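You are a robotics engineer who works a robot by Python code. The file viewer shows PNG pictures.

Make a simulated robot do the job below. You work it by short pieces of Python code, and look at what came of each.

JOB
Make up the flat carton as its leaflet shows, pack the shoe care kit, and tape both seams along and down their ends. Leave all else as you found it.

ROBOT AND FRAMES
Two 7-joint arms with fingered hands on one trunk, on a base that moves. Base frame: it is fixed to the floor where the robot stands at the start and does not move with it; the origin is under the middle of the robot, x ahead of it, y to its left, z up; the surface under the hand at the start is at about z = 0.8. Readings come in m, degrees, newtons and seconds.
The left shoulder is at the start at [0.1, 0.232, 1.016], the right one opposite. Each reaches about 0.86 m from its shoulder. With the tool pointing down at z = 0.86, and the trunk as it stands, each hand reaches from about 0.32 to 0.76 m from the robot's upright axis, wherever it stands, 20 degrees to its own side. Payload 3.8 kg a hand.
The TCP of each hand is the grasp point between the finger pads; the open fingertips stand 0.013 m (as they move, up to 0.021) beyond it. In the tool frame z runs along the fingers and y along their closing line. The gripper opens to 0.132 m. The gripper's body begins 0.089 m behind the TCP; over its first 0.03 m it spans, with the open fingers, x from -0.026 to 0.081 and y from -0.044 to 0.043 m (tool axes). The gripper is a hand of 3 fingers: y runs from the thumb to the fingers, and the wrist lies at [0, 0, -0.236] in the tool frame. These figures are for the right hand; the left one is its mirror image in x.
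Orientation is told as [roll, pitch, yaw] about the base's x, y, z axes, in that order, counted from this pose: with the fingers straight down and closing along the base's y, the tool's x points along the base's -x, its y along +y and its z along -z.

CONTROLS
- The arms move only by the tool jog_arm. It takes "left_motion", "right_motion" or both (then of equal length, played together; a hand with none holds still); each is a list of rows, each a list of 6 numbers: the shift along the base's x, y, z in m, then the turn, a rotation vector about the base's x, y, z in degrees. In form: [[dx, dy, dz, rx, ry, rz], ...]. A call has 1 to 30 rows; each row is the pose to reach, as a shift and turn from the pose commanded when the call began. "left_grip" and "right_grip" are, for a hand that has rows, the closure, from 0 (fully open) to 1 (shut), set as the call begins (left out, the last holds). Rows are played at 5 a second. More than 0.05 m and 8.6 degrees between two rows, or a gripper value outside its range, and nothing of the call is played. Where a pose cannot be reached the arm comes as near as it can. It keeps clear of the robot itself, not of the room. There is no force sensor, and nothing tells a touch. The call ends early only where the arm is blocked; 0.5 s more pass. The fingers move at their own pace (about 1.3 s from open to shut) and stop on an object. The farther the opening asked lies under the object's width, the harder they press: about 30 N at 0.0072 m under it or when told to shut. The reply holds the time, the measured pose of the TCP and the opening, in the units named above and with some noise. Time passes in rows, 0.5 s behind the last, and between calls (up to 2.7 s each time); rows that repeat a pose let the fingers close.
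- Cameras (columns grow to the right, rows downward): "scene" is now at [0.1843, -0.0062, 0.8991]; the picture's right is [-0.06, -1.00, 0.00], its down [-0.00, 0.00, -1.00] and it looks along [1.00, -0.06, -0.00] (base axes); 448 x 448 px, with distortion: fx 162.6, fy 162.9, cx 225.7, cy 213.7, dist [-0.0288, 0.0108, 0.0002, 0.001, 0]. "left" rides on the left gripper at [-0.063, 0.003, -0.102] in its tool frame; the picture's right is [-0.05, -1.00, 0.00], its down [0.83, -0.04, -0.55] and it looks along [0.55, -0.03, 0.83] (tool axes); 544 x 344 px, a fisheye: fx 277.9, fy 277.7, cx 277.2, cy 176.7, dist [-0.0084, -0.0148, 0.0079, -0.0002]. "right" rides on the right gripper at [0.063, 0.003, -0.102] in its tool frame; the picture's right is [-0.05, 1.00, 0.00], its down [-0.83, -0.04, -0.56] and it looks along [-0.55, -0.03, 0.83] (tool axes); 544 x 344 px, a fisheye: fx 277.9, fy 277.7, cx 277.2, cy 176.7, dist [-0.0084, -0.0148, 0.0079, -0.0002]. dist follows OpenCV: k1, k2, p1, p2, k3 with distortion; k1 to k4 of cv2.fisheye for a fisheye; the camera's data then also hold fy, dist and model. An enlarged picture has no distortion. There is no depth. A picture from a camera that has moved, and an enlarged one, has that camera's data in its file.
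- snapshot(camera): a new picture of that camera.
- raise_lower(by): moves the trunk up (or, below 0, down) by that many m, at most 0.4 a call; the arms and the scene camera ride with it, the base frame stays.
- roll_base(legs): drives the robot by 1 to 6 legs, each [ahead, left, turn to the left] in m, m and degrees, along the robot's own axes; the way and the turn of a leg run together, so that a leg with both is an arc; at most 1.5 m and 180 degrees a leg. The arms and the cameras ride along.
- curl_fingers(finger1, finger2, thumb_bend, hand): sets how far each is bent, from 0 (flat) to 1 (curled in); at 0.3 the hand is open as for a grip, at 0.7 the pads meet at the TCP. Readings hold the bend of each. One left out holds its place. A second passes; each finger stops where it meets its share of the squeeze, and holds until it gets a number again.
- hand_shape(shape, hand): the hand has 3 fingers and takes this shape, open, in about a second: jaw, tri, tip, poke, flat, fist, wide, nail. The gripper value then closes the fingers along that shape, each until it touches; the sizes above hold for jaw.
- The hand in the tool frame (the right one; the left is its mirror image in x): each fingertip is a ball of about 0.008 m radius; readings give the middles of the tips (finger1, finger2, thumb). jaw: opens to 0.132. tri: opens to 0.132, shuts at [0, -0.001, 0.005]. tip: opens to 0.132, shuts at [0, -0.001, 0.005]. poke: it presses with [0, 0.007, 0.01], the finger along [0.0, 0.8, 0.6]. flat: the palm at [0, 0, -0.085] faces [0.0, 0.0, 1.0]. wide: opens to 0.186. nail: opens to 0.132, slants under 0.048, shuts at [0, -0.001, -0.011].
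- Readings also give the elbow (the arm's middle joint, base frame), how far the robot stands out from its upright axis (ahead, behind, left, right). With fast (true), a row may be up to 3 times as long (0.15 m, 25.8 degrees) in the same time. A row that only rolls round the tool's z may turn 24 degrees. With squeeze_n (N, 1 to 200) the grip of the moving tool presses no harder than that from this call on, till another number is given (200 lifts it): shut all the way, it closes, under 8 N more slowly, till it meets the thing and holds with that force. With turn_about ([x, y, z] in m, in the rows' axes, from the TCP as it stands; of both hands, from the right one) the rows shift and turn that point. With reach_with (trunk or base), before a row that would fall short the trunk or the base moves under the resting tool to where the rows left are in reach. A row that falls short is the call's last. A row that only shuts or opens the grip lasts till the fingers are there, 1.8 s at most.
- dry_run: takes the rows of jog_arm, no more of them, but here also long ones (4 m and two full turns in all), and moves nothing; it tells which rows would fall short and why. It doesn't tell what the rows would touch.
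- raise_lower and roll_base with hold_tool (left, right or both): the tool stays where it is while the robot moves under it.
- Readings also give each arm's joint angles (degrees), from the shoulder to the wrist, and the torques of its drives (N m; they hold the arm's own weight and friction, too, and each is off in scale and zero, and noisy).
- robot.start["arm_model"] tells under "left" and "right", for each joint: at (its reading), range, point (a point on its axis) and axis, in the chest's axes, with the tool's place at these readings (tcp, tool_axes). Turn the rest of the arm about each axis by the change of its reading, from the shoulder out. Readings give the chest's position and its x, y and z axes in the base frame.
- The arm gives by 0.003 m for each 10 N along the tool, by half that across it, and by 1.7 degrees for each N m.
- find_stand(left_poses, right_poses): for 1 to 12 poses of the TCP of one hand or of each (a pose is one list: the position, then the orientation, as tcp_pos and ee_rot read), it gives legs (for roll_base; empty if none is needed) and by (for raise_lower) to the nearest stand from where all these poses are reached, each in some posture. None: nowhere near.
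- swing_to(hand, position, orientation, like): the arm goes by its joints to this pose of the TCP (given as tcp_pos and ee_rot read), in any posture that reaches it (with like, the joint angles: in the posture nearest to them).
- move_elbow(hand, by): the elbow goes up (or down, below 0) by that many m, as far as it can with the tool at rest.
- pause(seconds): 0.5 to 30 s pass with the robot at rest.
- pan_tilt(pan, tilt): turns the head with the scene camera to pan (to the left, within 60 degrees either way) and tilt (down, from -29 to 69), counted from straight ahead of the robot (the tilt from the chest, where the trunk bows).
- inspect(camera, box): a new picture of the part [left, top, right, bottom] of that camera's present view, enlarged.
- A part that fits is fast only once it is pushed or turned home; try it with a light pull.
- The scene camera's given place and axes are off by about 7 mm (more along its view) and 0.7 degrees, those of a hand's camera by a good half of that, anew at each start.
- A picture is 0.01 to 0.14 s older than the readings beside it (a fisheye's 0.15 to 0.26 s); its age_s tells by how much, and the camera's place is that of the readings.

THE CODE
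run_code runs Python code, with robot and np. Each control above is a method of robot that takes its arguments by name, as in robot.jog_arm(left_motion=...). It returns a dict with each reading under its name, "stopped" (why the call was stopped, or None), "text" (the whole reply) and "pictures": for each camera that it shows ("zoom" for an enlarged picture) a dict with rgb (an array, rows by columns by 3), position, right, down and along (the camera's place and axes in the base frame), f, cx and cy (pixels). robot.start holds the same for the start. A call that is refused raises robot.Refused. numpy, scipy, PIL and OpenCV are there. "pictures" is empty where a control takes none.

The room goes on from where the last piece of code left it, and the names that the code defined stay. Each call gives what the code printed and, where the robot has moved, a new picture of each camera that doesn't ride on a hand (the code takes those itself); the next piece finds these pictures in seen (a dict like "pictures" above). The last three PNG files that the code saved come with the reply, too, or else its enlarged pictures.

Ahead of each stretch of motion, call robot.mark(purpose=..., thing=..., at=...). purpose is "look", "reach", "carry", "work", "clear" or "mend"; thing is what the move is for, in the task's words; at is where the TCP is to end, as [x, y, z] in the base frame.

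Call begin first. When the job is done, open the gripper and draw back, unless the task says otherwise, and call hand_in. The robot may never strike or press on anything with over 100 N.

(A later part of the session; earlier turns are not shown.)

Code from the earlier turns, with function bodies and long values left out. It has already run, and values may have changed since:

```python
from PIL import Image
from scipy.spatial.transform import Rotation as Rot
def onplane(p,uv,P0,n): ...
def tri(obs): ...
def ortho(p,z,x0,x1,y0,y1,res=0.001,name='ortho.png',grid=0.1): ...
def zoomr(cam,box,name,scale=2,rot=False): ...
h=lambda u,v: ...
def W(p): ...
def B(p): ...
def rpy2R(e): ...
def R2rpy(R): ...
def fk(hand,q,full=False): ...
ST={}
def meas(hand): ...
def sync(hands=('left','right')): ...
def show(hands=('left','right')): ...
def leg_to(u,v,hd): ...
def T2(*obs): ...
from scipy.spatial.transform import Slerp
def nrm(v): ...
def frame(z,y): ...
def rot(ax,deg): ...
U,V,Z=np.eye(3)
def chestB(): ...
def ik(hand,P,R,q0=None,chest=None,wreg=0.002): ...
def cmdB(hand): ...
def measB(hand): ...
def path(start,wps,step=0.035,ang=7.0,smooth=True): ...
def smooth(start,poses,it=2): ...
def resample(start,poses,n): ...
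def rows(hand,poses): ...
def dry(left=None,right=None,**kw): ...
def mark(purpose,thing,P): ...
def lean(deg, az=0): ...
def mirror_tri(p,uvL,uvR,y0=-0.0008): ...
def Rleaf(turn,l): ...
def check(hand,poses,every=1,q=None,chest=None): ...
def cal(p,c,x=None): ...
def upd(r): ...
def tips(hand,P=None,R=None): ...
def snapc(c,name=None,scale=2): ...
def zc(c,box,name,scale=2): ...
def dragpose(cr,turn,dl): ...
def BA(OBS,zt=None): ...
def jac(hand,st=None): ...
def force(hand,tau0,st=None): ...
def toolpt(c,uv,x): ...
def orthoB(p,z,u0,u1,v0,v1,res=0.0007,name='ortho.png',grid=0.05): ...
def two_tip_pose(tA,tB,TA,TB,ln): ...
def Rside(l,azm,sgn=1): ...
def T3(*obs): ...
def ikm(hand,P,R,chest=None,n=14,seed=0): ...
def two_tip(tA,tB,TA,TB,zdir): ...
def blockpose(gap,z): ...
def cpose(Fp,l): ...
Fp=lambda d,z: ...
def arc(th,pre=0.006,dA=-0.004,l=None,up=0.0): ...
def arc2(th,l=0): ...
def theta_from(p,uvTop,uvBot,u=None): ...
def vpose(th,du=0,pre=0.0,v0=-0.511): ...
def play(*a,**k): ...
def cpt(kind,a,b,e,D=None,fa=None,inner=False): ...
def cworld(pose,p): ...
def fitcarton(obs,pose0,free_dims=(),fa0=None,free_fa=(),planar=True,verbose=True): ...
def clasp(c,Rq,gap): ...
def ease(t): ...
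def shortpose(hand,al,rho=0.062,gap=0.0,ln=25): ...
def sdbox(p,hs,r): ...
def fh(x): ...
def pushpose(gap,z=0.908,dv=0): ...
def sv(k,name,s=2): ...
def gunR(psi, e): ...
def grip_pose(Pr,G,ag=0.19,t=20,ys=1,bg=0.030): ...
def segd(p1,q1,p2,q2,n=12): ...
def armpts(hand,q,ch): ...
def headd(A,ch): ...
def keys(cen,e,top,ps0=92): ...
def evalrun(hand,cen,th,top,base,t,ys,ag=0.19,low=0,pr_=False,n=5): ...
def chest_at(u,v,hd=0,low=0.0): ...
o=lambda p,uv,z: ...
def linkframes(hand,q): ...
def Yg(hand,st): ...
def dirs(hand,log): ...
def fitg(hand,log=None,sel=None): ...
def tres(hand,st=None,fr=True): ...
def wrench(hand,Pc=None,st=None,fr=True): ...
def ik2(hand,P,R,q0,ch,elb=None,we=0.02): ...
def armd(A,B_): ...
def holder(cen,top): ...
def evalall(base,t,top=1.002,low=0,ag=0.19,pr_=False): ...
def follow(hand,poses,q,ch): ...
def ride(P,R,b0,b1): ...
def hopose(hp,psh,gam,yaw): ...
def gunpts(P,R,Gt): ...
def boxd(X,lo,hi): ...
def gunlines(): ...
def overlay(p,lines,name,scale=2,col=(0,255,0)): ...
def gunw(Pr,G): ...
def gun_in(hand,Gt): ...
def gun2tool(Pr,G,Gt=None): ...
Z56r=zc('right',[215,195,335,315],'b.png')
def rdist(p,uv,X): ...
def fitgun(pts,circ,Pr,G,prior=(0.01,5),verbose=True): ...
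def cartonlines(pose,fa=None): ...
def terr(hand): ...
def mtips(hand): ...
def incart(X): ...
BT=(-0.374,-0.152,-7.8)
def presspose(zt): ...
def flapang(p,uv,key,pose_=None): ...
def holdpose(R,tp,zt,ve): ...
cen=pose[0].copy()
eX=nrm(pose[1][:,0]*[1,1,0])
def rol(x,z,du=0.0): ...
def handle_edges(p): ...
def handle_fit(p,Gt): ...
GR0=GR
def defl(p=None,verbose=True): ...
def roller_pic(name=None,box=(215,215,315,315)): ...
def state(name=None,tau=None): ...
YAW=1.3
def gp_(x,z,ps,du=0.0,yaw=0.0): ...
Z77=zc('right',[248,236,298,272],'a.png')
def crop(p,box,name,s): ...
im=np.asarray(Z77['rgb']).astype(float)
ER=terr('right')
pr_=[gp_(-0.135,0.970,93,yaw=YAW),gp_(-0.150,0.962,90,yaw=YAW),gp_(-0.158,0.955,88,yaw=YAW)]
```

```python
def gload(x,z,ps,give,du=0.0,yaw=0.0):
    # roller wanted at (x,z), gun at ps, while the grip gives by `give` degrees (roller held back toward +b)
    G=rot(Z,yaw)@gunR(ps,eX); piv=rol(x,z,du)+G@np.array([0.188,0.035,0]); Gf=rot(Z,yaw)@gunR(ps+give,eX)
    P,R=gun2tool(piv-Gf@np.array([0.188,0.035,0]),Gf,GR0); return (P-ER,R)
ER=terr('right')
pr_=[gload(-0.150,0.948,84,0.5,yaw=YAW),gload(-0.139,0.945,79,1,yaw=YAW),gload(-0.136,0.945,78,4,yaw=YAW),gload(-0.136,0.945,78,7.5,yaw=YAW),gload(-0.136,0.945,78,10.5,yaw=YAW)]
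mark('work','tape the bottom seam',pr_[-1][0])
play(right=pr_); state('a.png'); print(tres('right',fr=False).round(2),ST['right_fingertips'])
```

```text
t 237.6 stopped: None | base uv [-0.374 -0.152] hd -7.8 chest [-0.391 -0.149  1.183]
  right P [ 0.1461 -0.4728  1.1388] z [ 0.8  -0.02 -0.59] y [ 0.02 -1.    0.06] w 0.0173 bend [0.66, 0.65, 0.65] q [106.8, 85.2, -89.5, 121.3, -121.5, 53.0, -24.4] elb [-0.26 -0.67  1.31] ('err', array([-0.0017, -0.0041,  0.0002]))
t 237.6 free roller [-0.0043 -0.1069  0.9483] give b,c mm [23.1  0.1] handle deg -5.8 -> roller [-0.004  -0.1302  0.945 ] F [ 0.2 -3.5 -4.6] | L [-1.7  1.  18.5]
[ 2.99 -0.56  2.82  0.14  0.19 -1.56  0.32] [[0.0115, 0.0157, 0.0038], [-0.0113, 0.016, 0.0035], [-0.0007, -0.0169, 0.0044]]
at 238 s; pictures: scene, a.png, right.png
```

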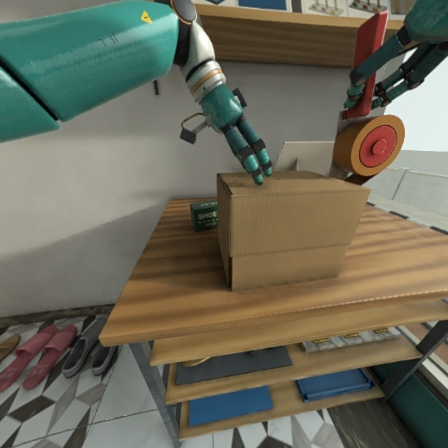

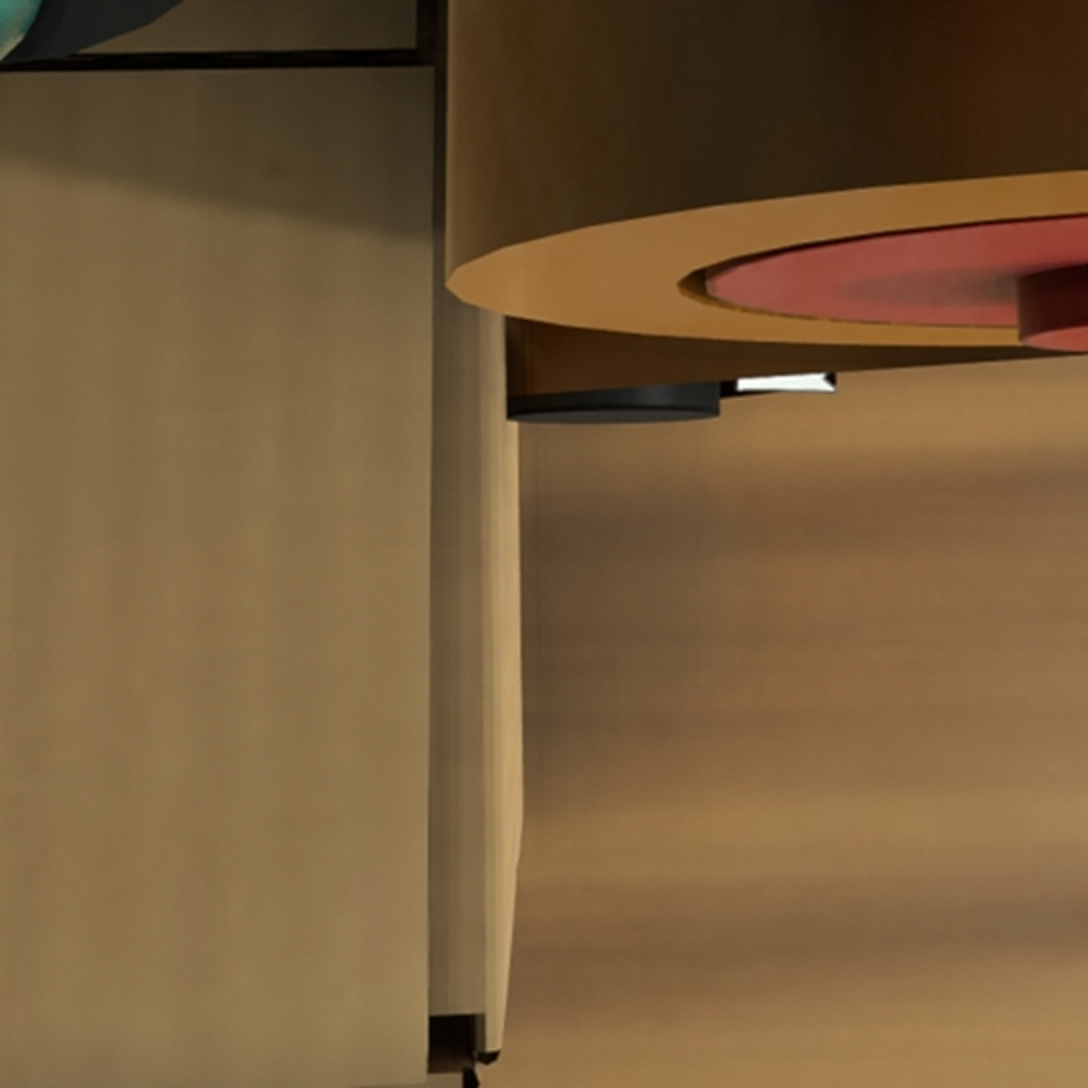

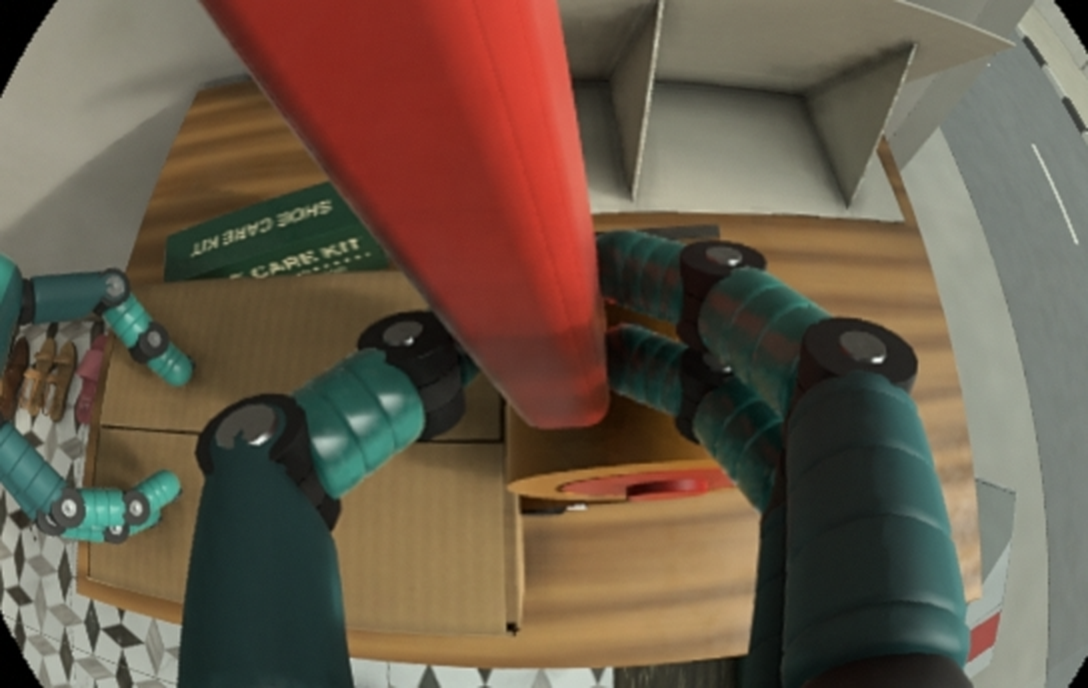

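```python
pr_=[gload(-0.136,z_,78,10.5,yaw=YAW,du=0.002) for z_ in(0.949,0.955,0.961)]
play(right=pr_); state('a.png'); print(tres('right',fr=False).round(2),ST['right_fingertips'])
```

```text
t 238.5 stopped: None | base uv [-0.374 -0.152] hd -7.8 chest [-0.391 -0.149  1.183]
  right P [ 0.1494 -0.4708  1.1534] z [ 0.8  -0.01 -0.59] y [ 0.03 -1.    0.06] w 0.0172 bend [0.66, 0.65, 0.65] q [108.1, 85.1, -88.7, 120.2, -119.0, 53.7, -26.5] elb [-0.26 -0.66  1.32] ('err', array([-0.0004, -0.0021, -0.0012]))
t 238.5 free roller [-8.000e-04 -1.052e-01  9.629e-01] give b,c mm [32.8 -3.1] handle deg -0.0 -> roller [ 0.0031 -0.1381  0.9582] F [ 1.3 -3.1 -5.4] | L [-2.   1.2 19.1]
[ 3.48 -0.85  2.67  0.04  0.23 -1.31  0.27] [[0.0115, 0.0157, 0.0038], [-0.0119, 0.0167, 0.0039], [-0.0007, -0.0169, 0.0044]]
at 239 s; pictures: scene, a.png, right.png
```

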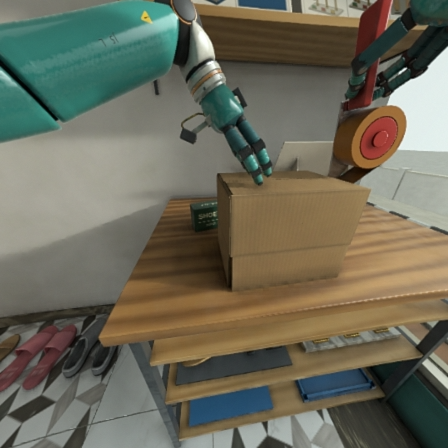

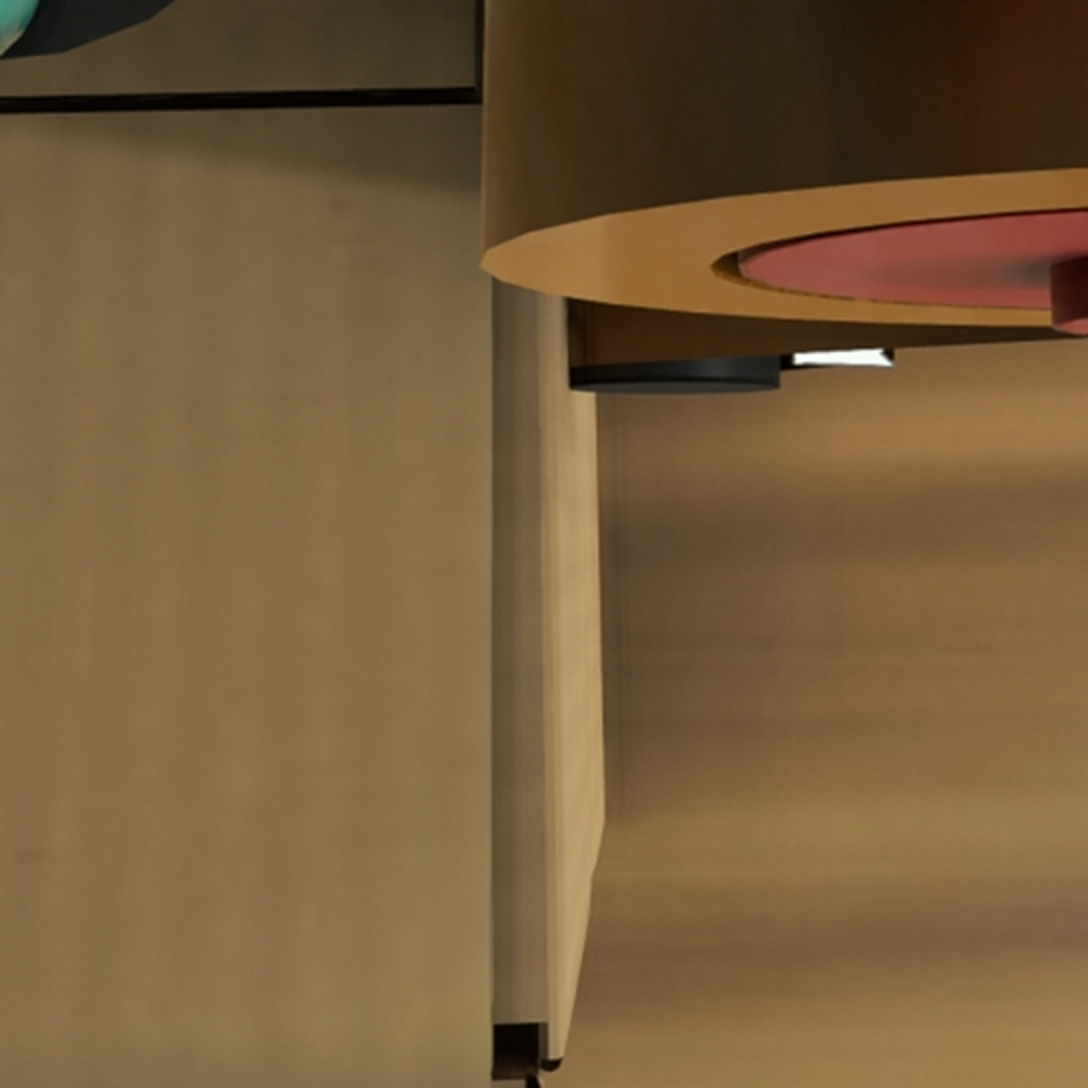

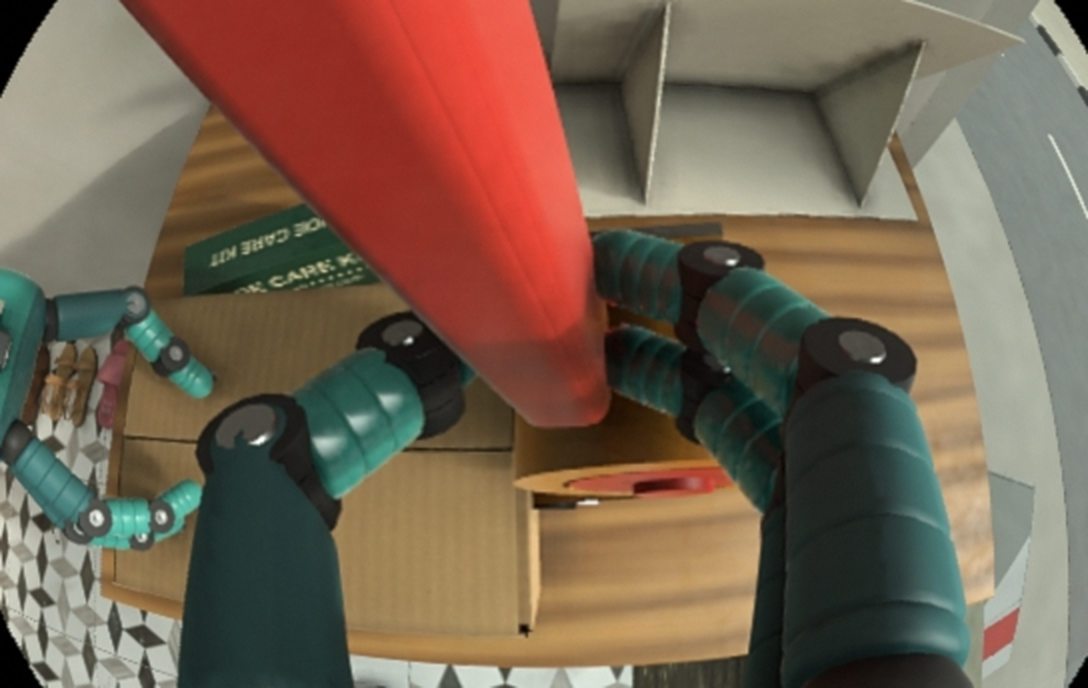

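```python
pr_=[gload(-0.136,z_,78,11,yaw=YAW,du=0.0) for z_ in(0.968,0.977,0.986,0.993)]
play(right=pr_); state('a.png'); print(tres('right',fr=False).round(2))
S78=zc('scene',[305,140,375,210],'b.png'); Z78=zc('left',[215,195,315,295],'c.png')
```

```text
t 239.7 stopped: None | base uv [-0.374 -0.152] hd -7.8 chest [-0.394 -0.148  1.184]
  right P [ 0.1476 -0.4697  1.1859] z [ 0.8  -0.01 -0.6 ] y [ 0.02 -1.    0.05] w 0.0172 bend [0.66, 0.65, 0.65] q [111.4, 85.4, -88.0, 118.3, -113.1, 55.1, -30.3] elb [-0.27 -0.67  1.33] ('err', array([-0.0002, -0.001 , -0.0007]))
t 239.7 free roller [-0.0029 -0.1025  0.9956] give b,c mm [33.4 -3.3] handle deg 2.6 -> roller [ 0.0011 -0.1361  0.9906] F [ 0.6 -3.4 -5. ] | L [-1.1 -0.  18.9]
[ 3.65 -1.29  2.72  0.38  0.24 -1.47  0.33]
at 240 s; pictures: scene, right.png, b.png, c.png
```

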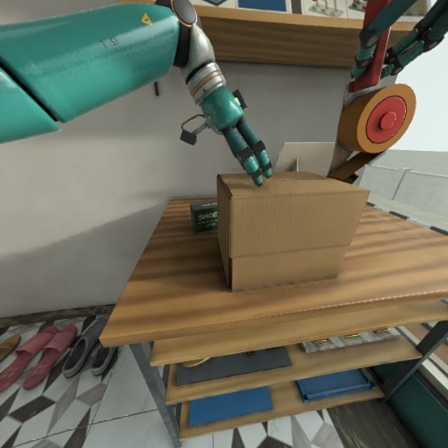

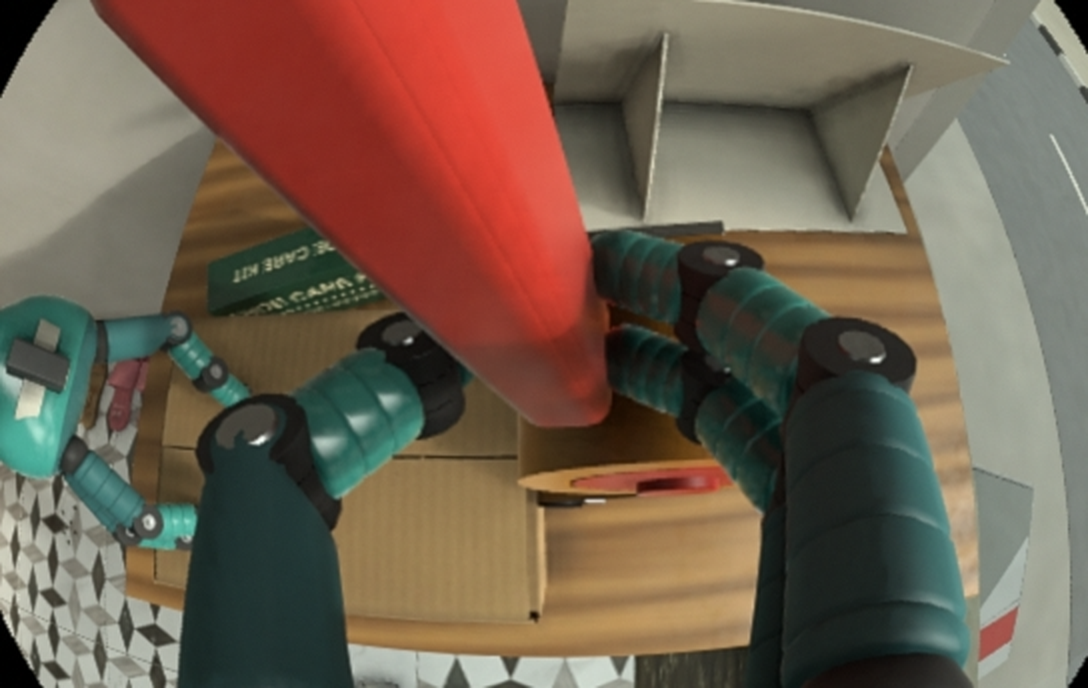

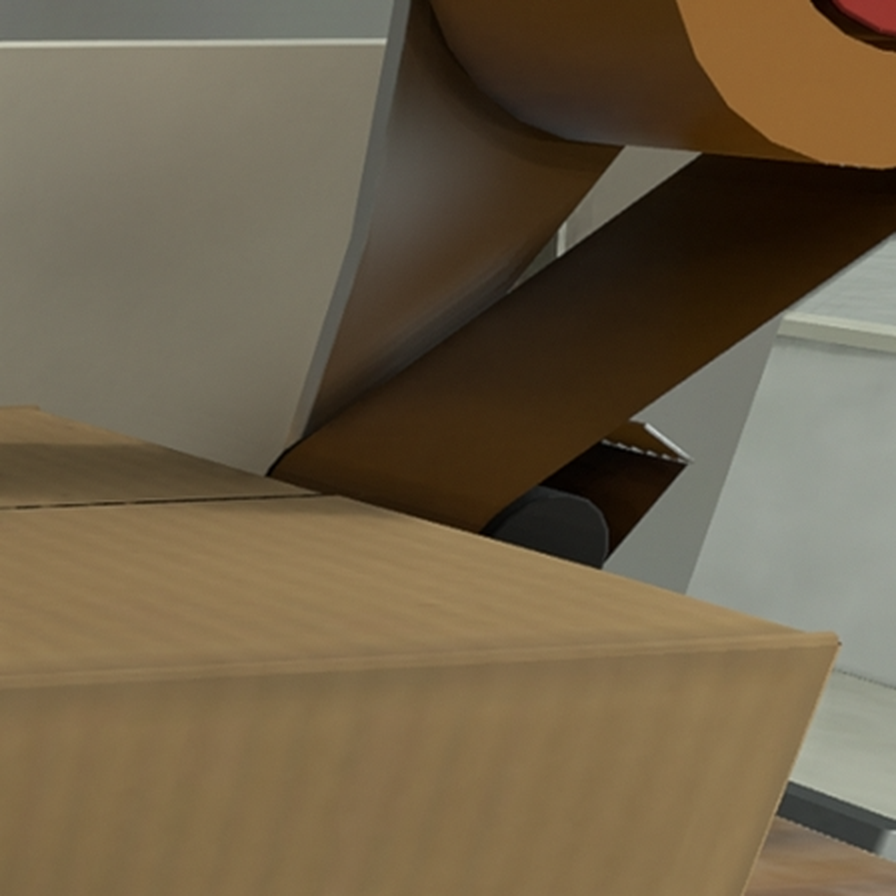

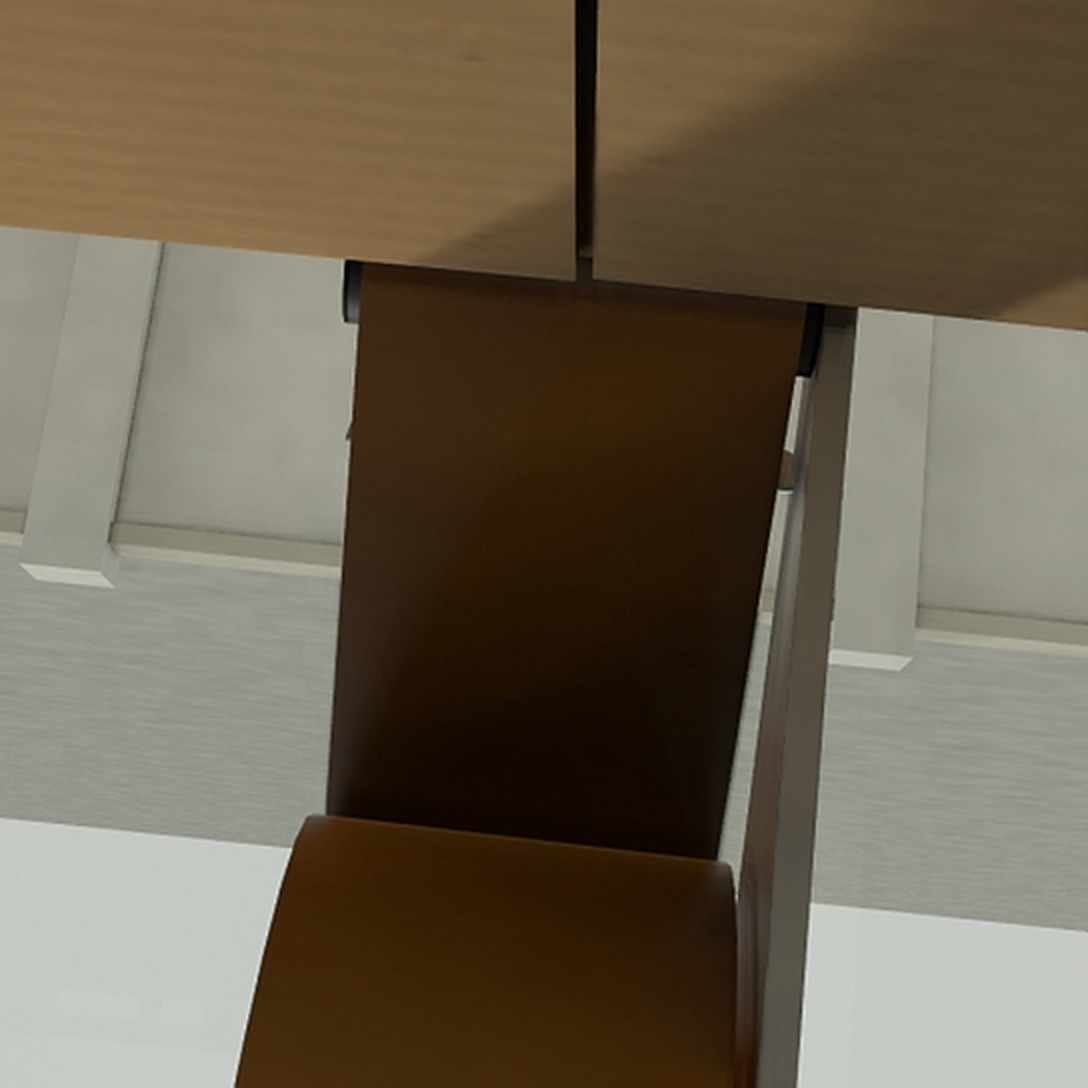

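```python
pr_=[gload(-0.138,0.993,80,6),gload(-0.146,0.993,84,2.5),gload(-0.165,0.99,89,1),gload(-0.185,0.985,92,1)]
mark('mend','tape the bottom seam',pr_[-1][0])
play(right=pr_); state('a.png'); print(tres('right',fr=False).round(2))
Z79=zc('right',[170,180,320,330],'b.png')
```

```text
t 241.0 stopped: None | base uv [-0.374 -0.152] hd -7.8 chest [-0.394 -0.148  1.184]
  right P [ 0.15   -0.5645  1.1745] z [ 0.8   0.02 -0.59] y [-0.   -1.   -0.04] w 0.0171 bend [0.65, 0.66, 0.65] q [104.9, 94.9, -88.0, 110.3, -102.4, 43.4, -46.4] elb [-0.32 -0.69  1.31] ('err', array([ 0.0011, -0.0003,  0.0005]))
t 241.0 free roller [-4.000e-04 -1.806e-01  9.876e-01] give b,c mm [7.  4.2] handle deg -2.0 -> roller [-0.0046 -0.1875  0.9859] F [-0.6  0.1 -2.9] | L [-1.9 -0.7 19.4]
[ 2.69  0.3   1.43 -0.28 -0.24 -0.61 -0.02]
at 241 s; pictures: scene, a.png, right.png, b.png
```

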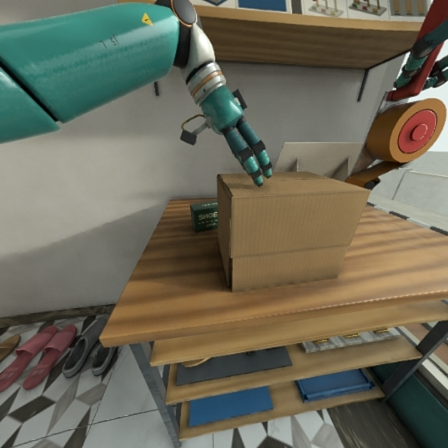

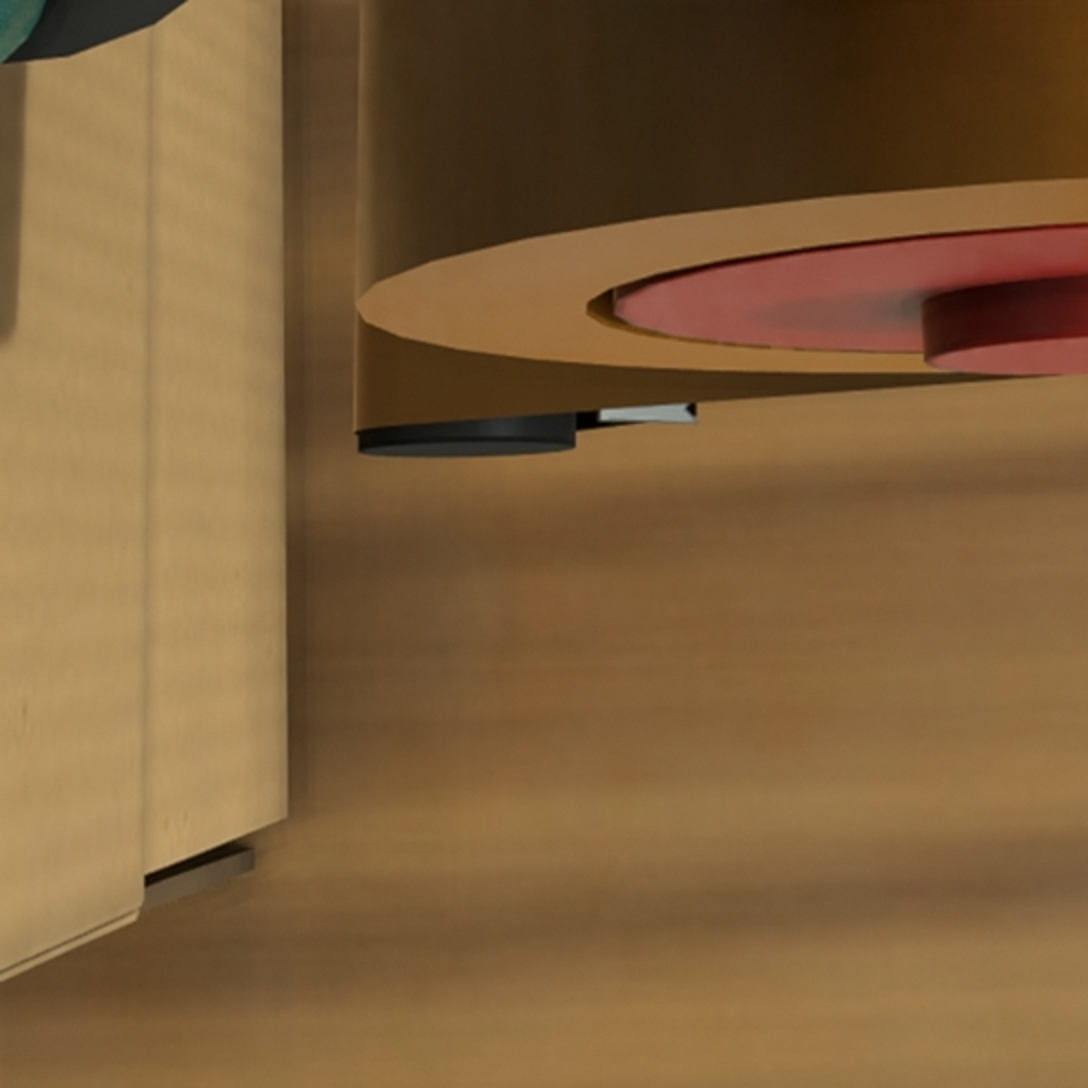

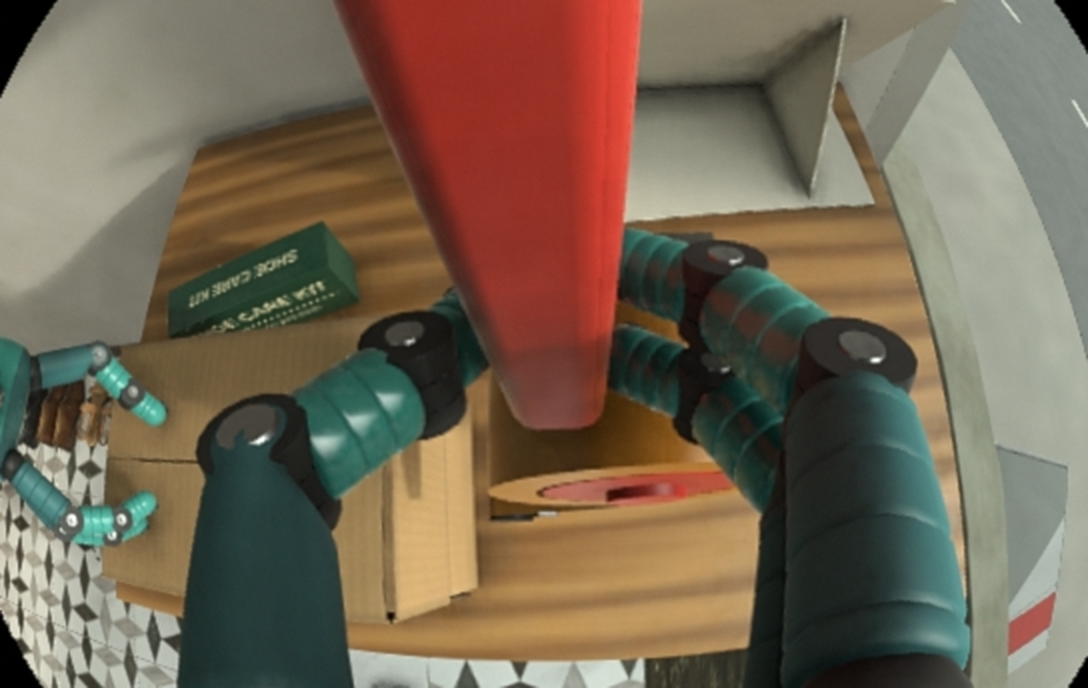

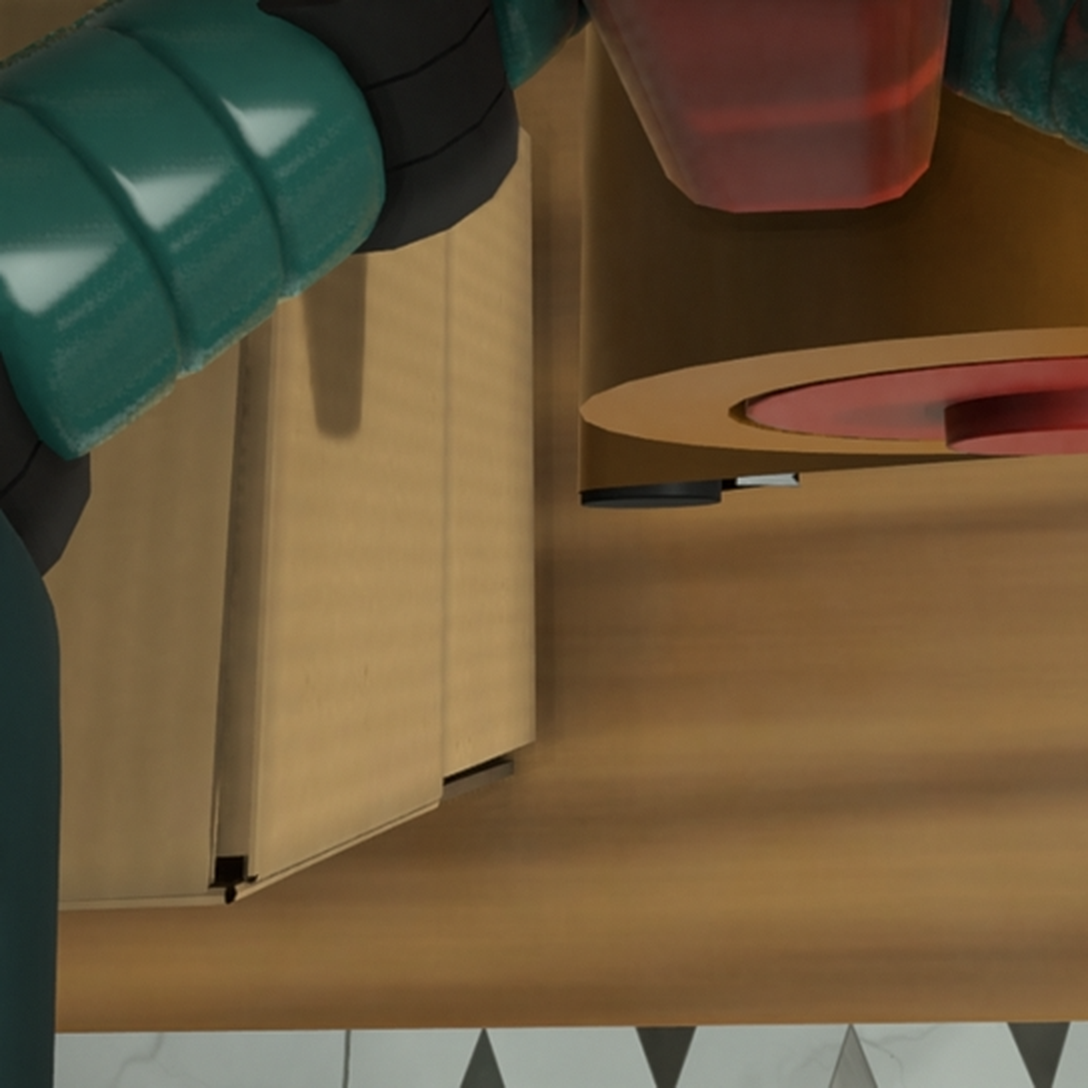

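```python
def evalg(base,t,top_,ag,bg,low=0,pr_=False,cen_=None):
    c_=cen if cen_ is None else cen_
    ch=chest_at(*base,low=low); KK=[grip_pose(P,gunR(ps,V),ag,t,1,bg) for P,ps in keys(c_,V,top_)]; res={}; q=np.array([105,93,-91,115,-112,43,-35.])
    for i in range(7): res[i]=ik2('right',*KK[i],q,ch,elb=1.3-low,we=0.003); q=res[i]['q']
    if pr_:
        for i in sorted(res): print('R',i,res[i]['q'],res[i]['m'],res[i]['A']['el'].round(2),res[i]['A']['wr'].round(2),round(headd(res[i]['A'],ch),3))
    return dict(m=[r['m'] if r['ep']<0.001 else -r['ep'] for r in res.values()],head=round(float(min(headd(r['A'],ch) for r in res.values())),3))
for t_ in(25,35,45):
    print(t_,evalg(BT,t_,1.001,0.1055,0.062),evalg(BT,t_,0.917,0.1055,0.062),evalg((-0.40,-0.12,-8),t_,0.917,0.1055,0.062,low=0.08))
evalg(BT,40,1.001,0.1055,0.062,pr_=True)
```

```text
25 {'m': [16, 21, 14, 16, 27, 27, 25], 'head': 0.027} {'m': [9, 13, 0, 2, 23, 22, 19], 'head': 0.03} {'m': [18, 23, 13, 13, 23, 24, 21], 'head': 0.037}
35 {'m': [26, 25, 19, 21, 27, 26, 32], 'head': 0.046} {'m': [18, 25, 18, 18, 27, 21, 29], 'head': 0.038} {'m': [27, 26, 18, 18, 23, 24, 27], 'head': 0.065}
45 {'m': [32, 32, 26, 28, 26, 24, 38], 'head': 0.069} {'m': [33, 30, 24, 26, 27, 19, 39], 'head': 0.047} {'m': [33, 33, 25, 25, 22, 23, 34], 'head': 0.096}
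R 0 [  88.   89.  -85.  115. -123.   40.  -29.] 29 [-0.29 -0.69  1.27] [-0.04 -0.55  1.2 ] 0.113
R 1 [  94.   89.  -80.  116. -114.   49.  -35.] 28 [-0.29 -0.69  1.29] [-0.04 -0.52  1.27] 0.113
R 2 [ 101.   74.  -81.  122. -123.   64.  -15.] 22 [-0.21 -0.64  1.3 ] [-0.04 -0.4   1.27] 0.112
R 3 [ 109.   59.  -86.  120. -124.   70.   -2.] 24 [-0.15 -0.58  1.32] [-0.04 -0.31  1.27] 0.112
R 4 [ 134.   16. -106.   93. -108.   89.  -16.] 26 [-0.12 -0.32  1.38] [-0.04 -0.08  1.24] 0.096
R 5 [ 131.    3. -113.   85. -108.   89.  -15.] 26 [-0.11 -0.26  1.33] [-0.04 -0.04  1.16] 0.057
R 6 [ 123.   32. -104.  108. -121.   78.    4.] 36 [-0.1  -0.43  1.35] [-0.04 -0.17  1.21] 0.086
at 241 s; pictures: none, as the robot has not moved
```

```python
Pn,Gn,ang=defl(); Pm=state()
Mr=measB('right'); Pf,Gf=gun_in('right',GR0)
Gn=rot(Gf[:,1],1.2*np.sign(np.cross(Gf[:,1],-Gf[:,0])@Gf[:,2]))@Gn
GR1=(Mr[1].T@(Pm-Mr[0]),Mr[1].T@Gn); print(GR1[0],(Mr[0]-Pm)@Gn)
def laypose(gam,Pr,ps=90): return gun2tool(np.array(Pr),rot(V,-gam)@gunR(ps,V),GR1)
def low_(gam,cl): g=np.radians(gam); return 0.8+0.012*np.cos(g)+0.031*np.sin(g)+cl
ks=[laypose(15,[0.20,-0.57,0.94],92),laypose(35,[0.26,-0.61,0.875]),laypose(55,[0.295,-0.625,low_(55,0.008)]),laypose(72,[0.30,-0.625,low_(72,0.002)]),laypose(84,[0.30,-0.625,low_(84,0.001)]),laypose(90,[0.30,-0.625,0.8305])]
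ER=np.array([0,-0.001,-0.002]); ks=[(P-ER,R) for P,R in ks]
pr_=path(cmdB('right'),ks[:4]+[ks[4]+(0.02,),ks[5]+(0.01,)],0.04,8); pr_=smooth(cmdB('right'),pr_,1); print(len(pr_))
print([round(float(gunpts(P+ER,R,GR1)[:,2].min()-0.8),3) for P,R in pr_])
check('right',pr_,4); dry(right=pr_);
```

```text
defl deg -2.05  b 0.0002  w [-0.0003 -0.0007] roller [-4.000e-04 -1.875e-01  9.861e-01] psi 91.1
t 241.0 free roller [-4.000e-04 -1.806e-01  9.876e-01] give b,c mm [7.  4.2] handle deg -2.0 -> roller [-0.0046 -0.1875  0.9859] F [-0.6  0.1 -2.9] | L [-1.9 -0.7 19.4]
[-0.15689876 -0.03216886  0.10738913] [ 0.18938162  0.03625754 -0.00211506]
18
[0.153, 0.136, 0.118, 0.094, 0.07, 0.05, 0.034, 0.021, 0.012, 0.007, 0.006, 0.005, 0.004, 0.004, 0.004, 0.003, 0.003, 0.003]
0 [ 0.15  -0.58   1.157] {'q': array([ 100.,   98.,  -89.,  112., -113.,   34.,  -40.]), 'ep': 0.0, 'er': 0.0, 'elb': array([-0.33, -0.69,  1.3 ]), 'wr': array([-0.05, -0.59,  1.28])}
4 [ 0.153 -0.634  1.064] {'q': array([  16.,   71.,  -10.,  108., -164.,   20.,  -32.]), 'ep': 0.0, 'er': 0.0, 'elb': array([-0.37, -0.7 ,  1.08]), 'wr': array([-0.08, -0.64,  1.09])}
8 [ 0.14  -0.659  0.955] {'q': array([  12.,   38.,   -2.,   78., -164.,  -27.,  -66.]), 'ep': 0.0, 'er': 0.0, 'elb': array([-0.37, -0.59,  0.93]), 'wr': array([-0.08, -0.66,  0.88])}
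12 [ 0.118 -0.66   0.884] {'q': array([  37.,   26.,   -8.,   12., -164.,  -88.,  -65.]), 'ep': 0.0011, 'er': 0.4, 'elb': array([-0.22, -0.53,  0.95]), 'wr': array([-0.06, -0.66,  0.73])}
13 [ 0.115 -0.66   0.871] {'q': array([  36.,   25.,   -9.,   11., -161.,  -90.,  -66.]), 'ep': 0.0108, 'er': 3.7, 'elb': array([-0.22, -0.53,  0.94]), 'wr': array([-0.07, -0.65,  0.72])}
14 [ 0.112 -0.66   0.859] {'q': array([  36.,   25.,  -12.,   11., -157.,  -91.,  -66.]), 'ep': 0.0196, 'er': 6.6, 'elb': array([-0.23, -0.52,  0.94]), 'wr': array([-0.07, -0.64,  0.71])}
15 [ 0.111 -0.66   0.85 ] {'q': array([  36.,   24.,  -17.,   11., -151.,  -92.,  -67.]), 'ep': 0.0262, 'er': 8.8, 'elb': array([-0.23, -0.52,  0.94]), 'wr': array([-0.08, -0.64,  0.71])}
16 [ 0.111 -0.66   0.842] {'q': array([  35.,   25.,  -24.,   11., -144.,  -93.,  -68.]), 'ep': 0.0317, 'er': 10.6, 'elb': array([-0.23, -0.52,  0.94]), 'wr': array([-0.08, -0.63,  0.71])}
17 [ 0.111 -0.66   0.835] {'q': array([  36.,   25.,  -35.,   11., -132.,  -94.,  -69.]), 'ep': 0.0372, 'er': 12.5, 'elb': array([-0.23, -0.51,  0.93]), 'wr': array([-0.08, -0.63,  0.7 ])}
right hand would fall short: row 14, 15, 16, 17, 18 (row 14: the arm is stretched; short by 0.014 m and 4.0 degrees; the last pose is in reach with the trunk moved by -0.15 m; with reach_with the robot looks for a place from which the rows are in reach)
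right fingertips at the last pose, as now bent (base frame): [[0.518, -0.471, 0.845], [0.537, -0.468, 0.83], [0.522, -0.437, 0.837]]
at 241 s; pictures: scene, right.png
```

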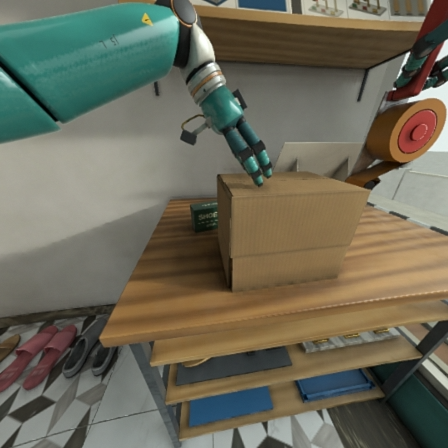

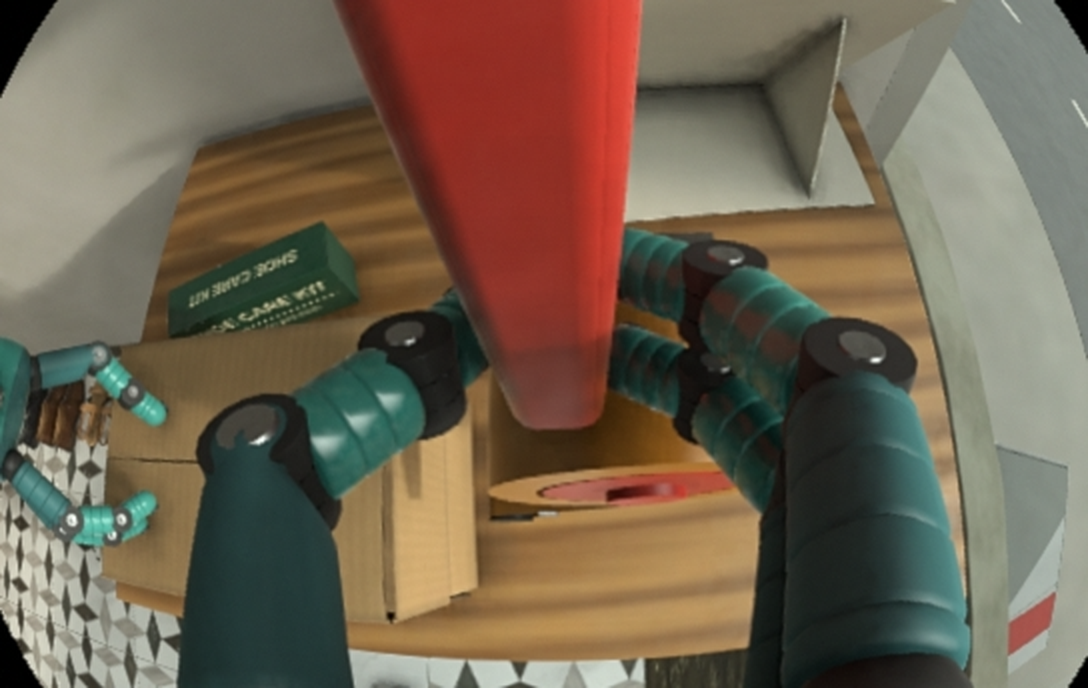

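```python
ql=np.array(ST['left_joint angles']); qr=np.array(ST['right_joint angles'])
def regrip_poses(Pr,yaw,tl,ps=95,aL=0.25,tR=38):
    G=rot(Z,yaw)@gunR(ps,V); a_,b_,c_=G.T; Pr=np.array(Pr,float); t=np.radians(tl)
    L=(Pr+a_*aL+b_*0.035-c_*0.003,frame(c_*np.cos(t)-a_*np.sin(t),-b_))
    return L,gun2tool(Pr,G,GR1),grip_pose(Pr+c_*0.004,G,0.1055+0.003,tR,1,0.062),G
for Pr in((0.03,-0.52,0.88),(0.02,-0.52,0.95),(0.0,-0.40,1.08),(0.06,-0.33,1.08)):
  for yaw in(65,85):
    for tl in(15,35):
        L,R1_,R2_,G=regrip_poses(Pr,yaw,tl)
        sL,mL,eL=follow('left',path(measB('left'),[L],0.1,20),ql,chestB()); s1,m1,e1=follow('right',path(measB('right'),[R1_],0.1,20),qr,chestB()); s2=ik2('right',*R2_,s1['q'],chestB())
        print(Pr,yaw,tl,'L',sL['q'],mL,eL,'R',s1['q'],m1,e1,s2['m'],s2['ep'],'head',round(headd(sL['A'],chestB()),2))
```

```text
(0.03, -0.52, 0.88) 65 15 L [102.  -8. -59.  11. -29.  67.  10.] 9 0.021 R [  44.   70.  -15.   78.  -58.   84. -147.] 25 0 17 0.0 head 0.01
(0.03, -0.52, 0.88) 65 35 L [110.  -8. -67.  11. -40.  70.  22.] 9 0.0324 R [  44.   70.  -15.   78.  -58.   84. -147.] 25 0 17 0.0 head 0.02
(0.03, -0.52, 0.88) 85 15 L [ 84.   6. -46.  57. -73.  42.  49.] 29 0 R [  61.   63.  -30.   59.  -54.  102. -164.] 8 0 0 0.0009 head 0.06
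(0.03, -0.52, 0.88) 85 35 L [101.   3. -55.  41. -69.  56.  54.] 26 0 R [  61.   63.  -30.   59.  -54.  102. -164.] 8 0 0 0.0009 head 0.04
(0.02, -0.52, 0.95) 65 15 L [109.  -6. -61.  11. -25.  69.  16.] 9 0.017 R [  51.   78.  -21.   79.  -49.   85. -143.] 29 0 23 0.0 head 0.03
(0.02, -0.52, 0.95) 65 35 L [117.  -5. -71.  11. -32.  72.  26.] 9 0.0335 R [  51.   78.  -21.   79.  -49.   85. -143.] 29 0 23 0.0 head 0.05
(0.02, -0.52, 0.95) 85 15 L [ 92.   9. -47.  59. -72.  42.  57.] 32 0 R [  69.   69.  -36.   61.  -46.  103. -160.] 12 0 4 0.0001 head 0.06
(0.02, -0.52, 0.95) 85 35 L [109.   5. -57.  39. -63.  59.  57.] 28 0 R [  69.   69.  -36.   61.  -46.  103. -160.] 12 0 4 0.0001 head 0.06
(0.0, -0.4, 1.08) 65 15 L [104.  18. -42.  49. -45.  71.  42.] 37 0 R [  84.   87.  -47.   94.  -39.   72. -125.] 35 0 43 0.0 head 0.11
(0.0, -0.4, 1.08) 65 35 L [125.   8. -66.  13. -32.  92.  33.] 11 0.0014 R [  84.   87.  -47.   94.  -39.   72. -125.] 35 0 43 0.0 head 0.09
(0.0, -0.4, 1.08) 85 15 L [ 94.  27. -37.  80. -74.  53.  76.] 39 0 R [  87.   72.  -44.   77.  -37.   91. -138.] 24 0 25 0.0 head 0.11
(0.0, -0.4, 1.08) 85 35 L [112.  27. -51.  63. -61.  68.  72.] 35 0 R [  87.   72.  -44.   77.  -37.   91. -138.] 24 0 25 0.0 head 0.11
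(0.06, -0.33, 1.08) 65 15 L [107.  23. -50.  35. -33.  82.  31.] 33 0 R [  92.   73.  -52.   87.  -47.   69. -119.] 36 0 47 0.0 head 0.11
(0.06, -0.33, 1.08) 65 35 L [122.  15. -68.  11. -31.  98.  27.] 9 0.011 R [  92.   73.  -52.   87.  -47.   69. -119.] 36 0 47 0.0 head 0.1
(0.06, -0.33, 1.08) 85 15 L [ 92.  34. -35.  73. -63.  60.  63.] 38 0 R [  94.   59.  -49.   67.  -43.   89. -137.] 26 0 28 0.0 head 0.11
(0.06, -0.33, 1.08) 85 35 L [112.  34. -56.  56. -51.  73.  59.] 36 0 R [  94.   59.  -49.   67.  -43.   89. -137.] 26 0 28 0.0 head 0.11
at 241 s; pictures: none, as the robot has not moved
```

```python
Lh,R1_,R2_,Gx=regrip_poses((0.035,-0.37,1.085),80,18,tR=35)
eL=np.array([-0.002,-0.001,0.007]); ER=np.array([0,-0.001,-0.002])
Lpre=(Lh[0]-Lh[1][:,2]*0.06-eL,Lh[1])
Pl_,Rl_=cmdB('left')
pl_=path((Pl_,Rl_),[(Pl_+Z*0.025,Rl_,0.025),(Pl_+Z*0.09+V*0.02,Rl_,0.04),(Lpre[0]+np.array([0.03,0.07,-0.08]),Slerp([0,1],Rot.from_matrix([Rl_,Lh[1]]))(0.75).as_matrix()),Lpre],0.04,8); pl_=smooth((Pl_,Rl_),pl_,1)
mid_=gun2tool(np.array([0.10,-0.52,1.07]),rot(Z,30)@gunR(94,V),GR1)
pr_=path(cmdB('right'),[(mid_[0]-ER,mid_[1]),(R1_[0]-ER,R1_[1])],0.035,7.5); pr_=smooth(cmdB('right'),pr_,1)
n=max(len(pl_),len(pr_)); pl_=resample((Pl_,Rl_),pl_,n) if len(pl_)<n else pl_; pr_=resample(cmdB('right'),pr_,n) if len(pr_)<n else pr_
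CB=([0.058,-0.461,0.8],[0.233,-0.213,1.055])
print(n,[round(float(boxd(gunpts(P+ER,R,GR1),*CB)),3) for P,R in pr_],[round(float(np.linalg.norm(gunpts(P+ER,R,GR1)-pl_[i][0],axis=1).min()),3) for i,(P,R) in enumerate(pr_)])
r=dry(left=pl_+[(Lh[0]-eL,Lh[1])],right=pr_+[pr_[-1]])
if 'every row is in reach' in r['text']:
    mark('mend','tape gun, new grip',Lh[0])
    play(left=pl_,right=pr_,lg=0.68)
    L80=snapc('left','a.png'); R80=snapc('right','b.png')
```

```text
11 [0.047, 0.041, 0.037, 0.03, 0.019, 0.007, 0.009, 0.012, 0.014, 0.018, 0.026] [0.231, 0.234, 0.24, 0.24, 0.234, 0.214, 0.197, 0.167, 0.131, 0.095, 0.047]
every row is in reach
left fingertips at the last pose, as now bent (base frame): [[0.422, -0.172, 1.321], [0.436, -0.181, 1.342], [0.496, -0.18, 1.326]]
right fingertips at the last pose, as now bent (base frame): [[0.48, -0.165, 1.277], [0.477, -0.18, 1.258], [0.446, -0.171, 1.271]]
t 244.3 stopped: None | base uv [-0.374 -0.152] hd -7.8 chest [-0.392 -0.149  1.183]
  left P [ 0.1016 -0.3195  1.345 ] z [-0.19 -0.93 -0.31] y [-0.98  0.17  0.09] w 0.06 bend [0.52, 0.52, 0.52] q [90.6, 18.1, -6.9, 69.1, -85.7, 85.5, 66.7] elb [0.   0.03 1.19] ('err', array([-0.0032,  0.0004,  0.0025]))
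  right P [ 0.0878 -0.3751  1.2695] z [ 0.09  0.81 -0.58] y [ 0.98 -0.19 -0.11] w 0.0178 bend [0.65, 0.65, 0.65] q [105.2, 74.4, -73.4, 76.9, -26.4, 79.4, -142.9] elb [-0.21 -0.64  1.31] ('err', array([ 0.0006,  0.0009, -0.003 ]))
at 244 s; pictures: scene, a.png, b.png
```

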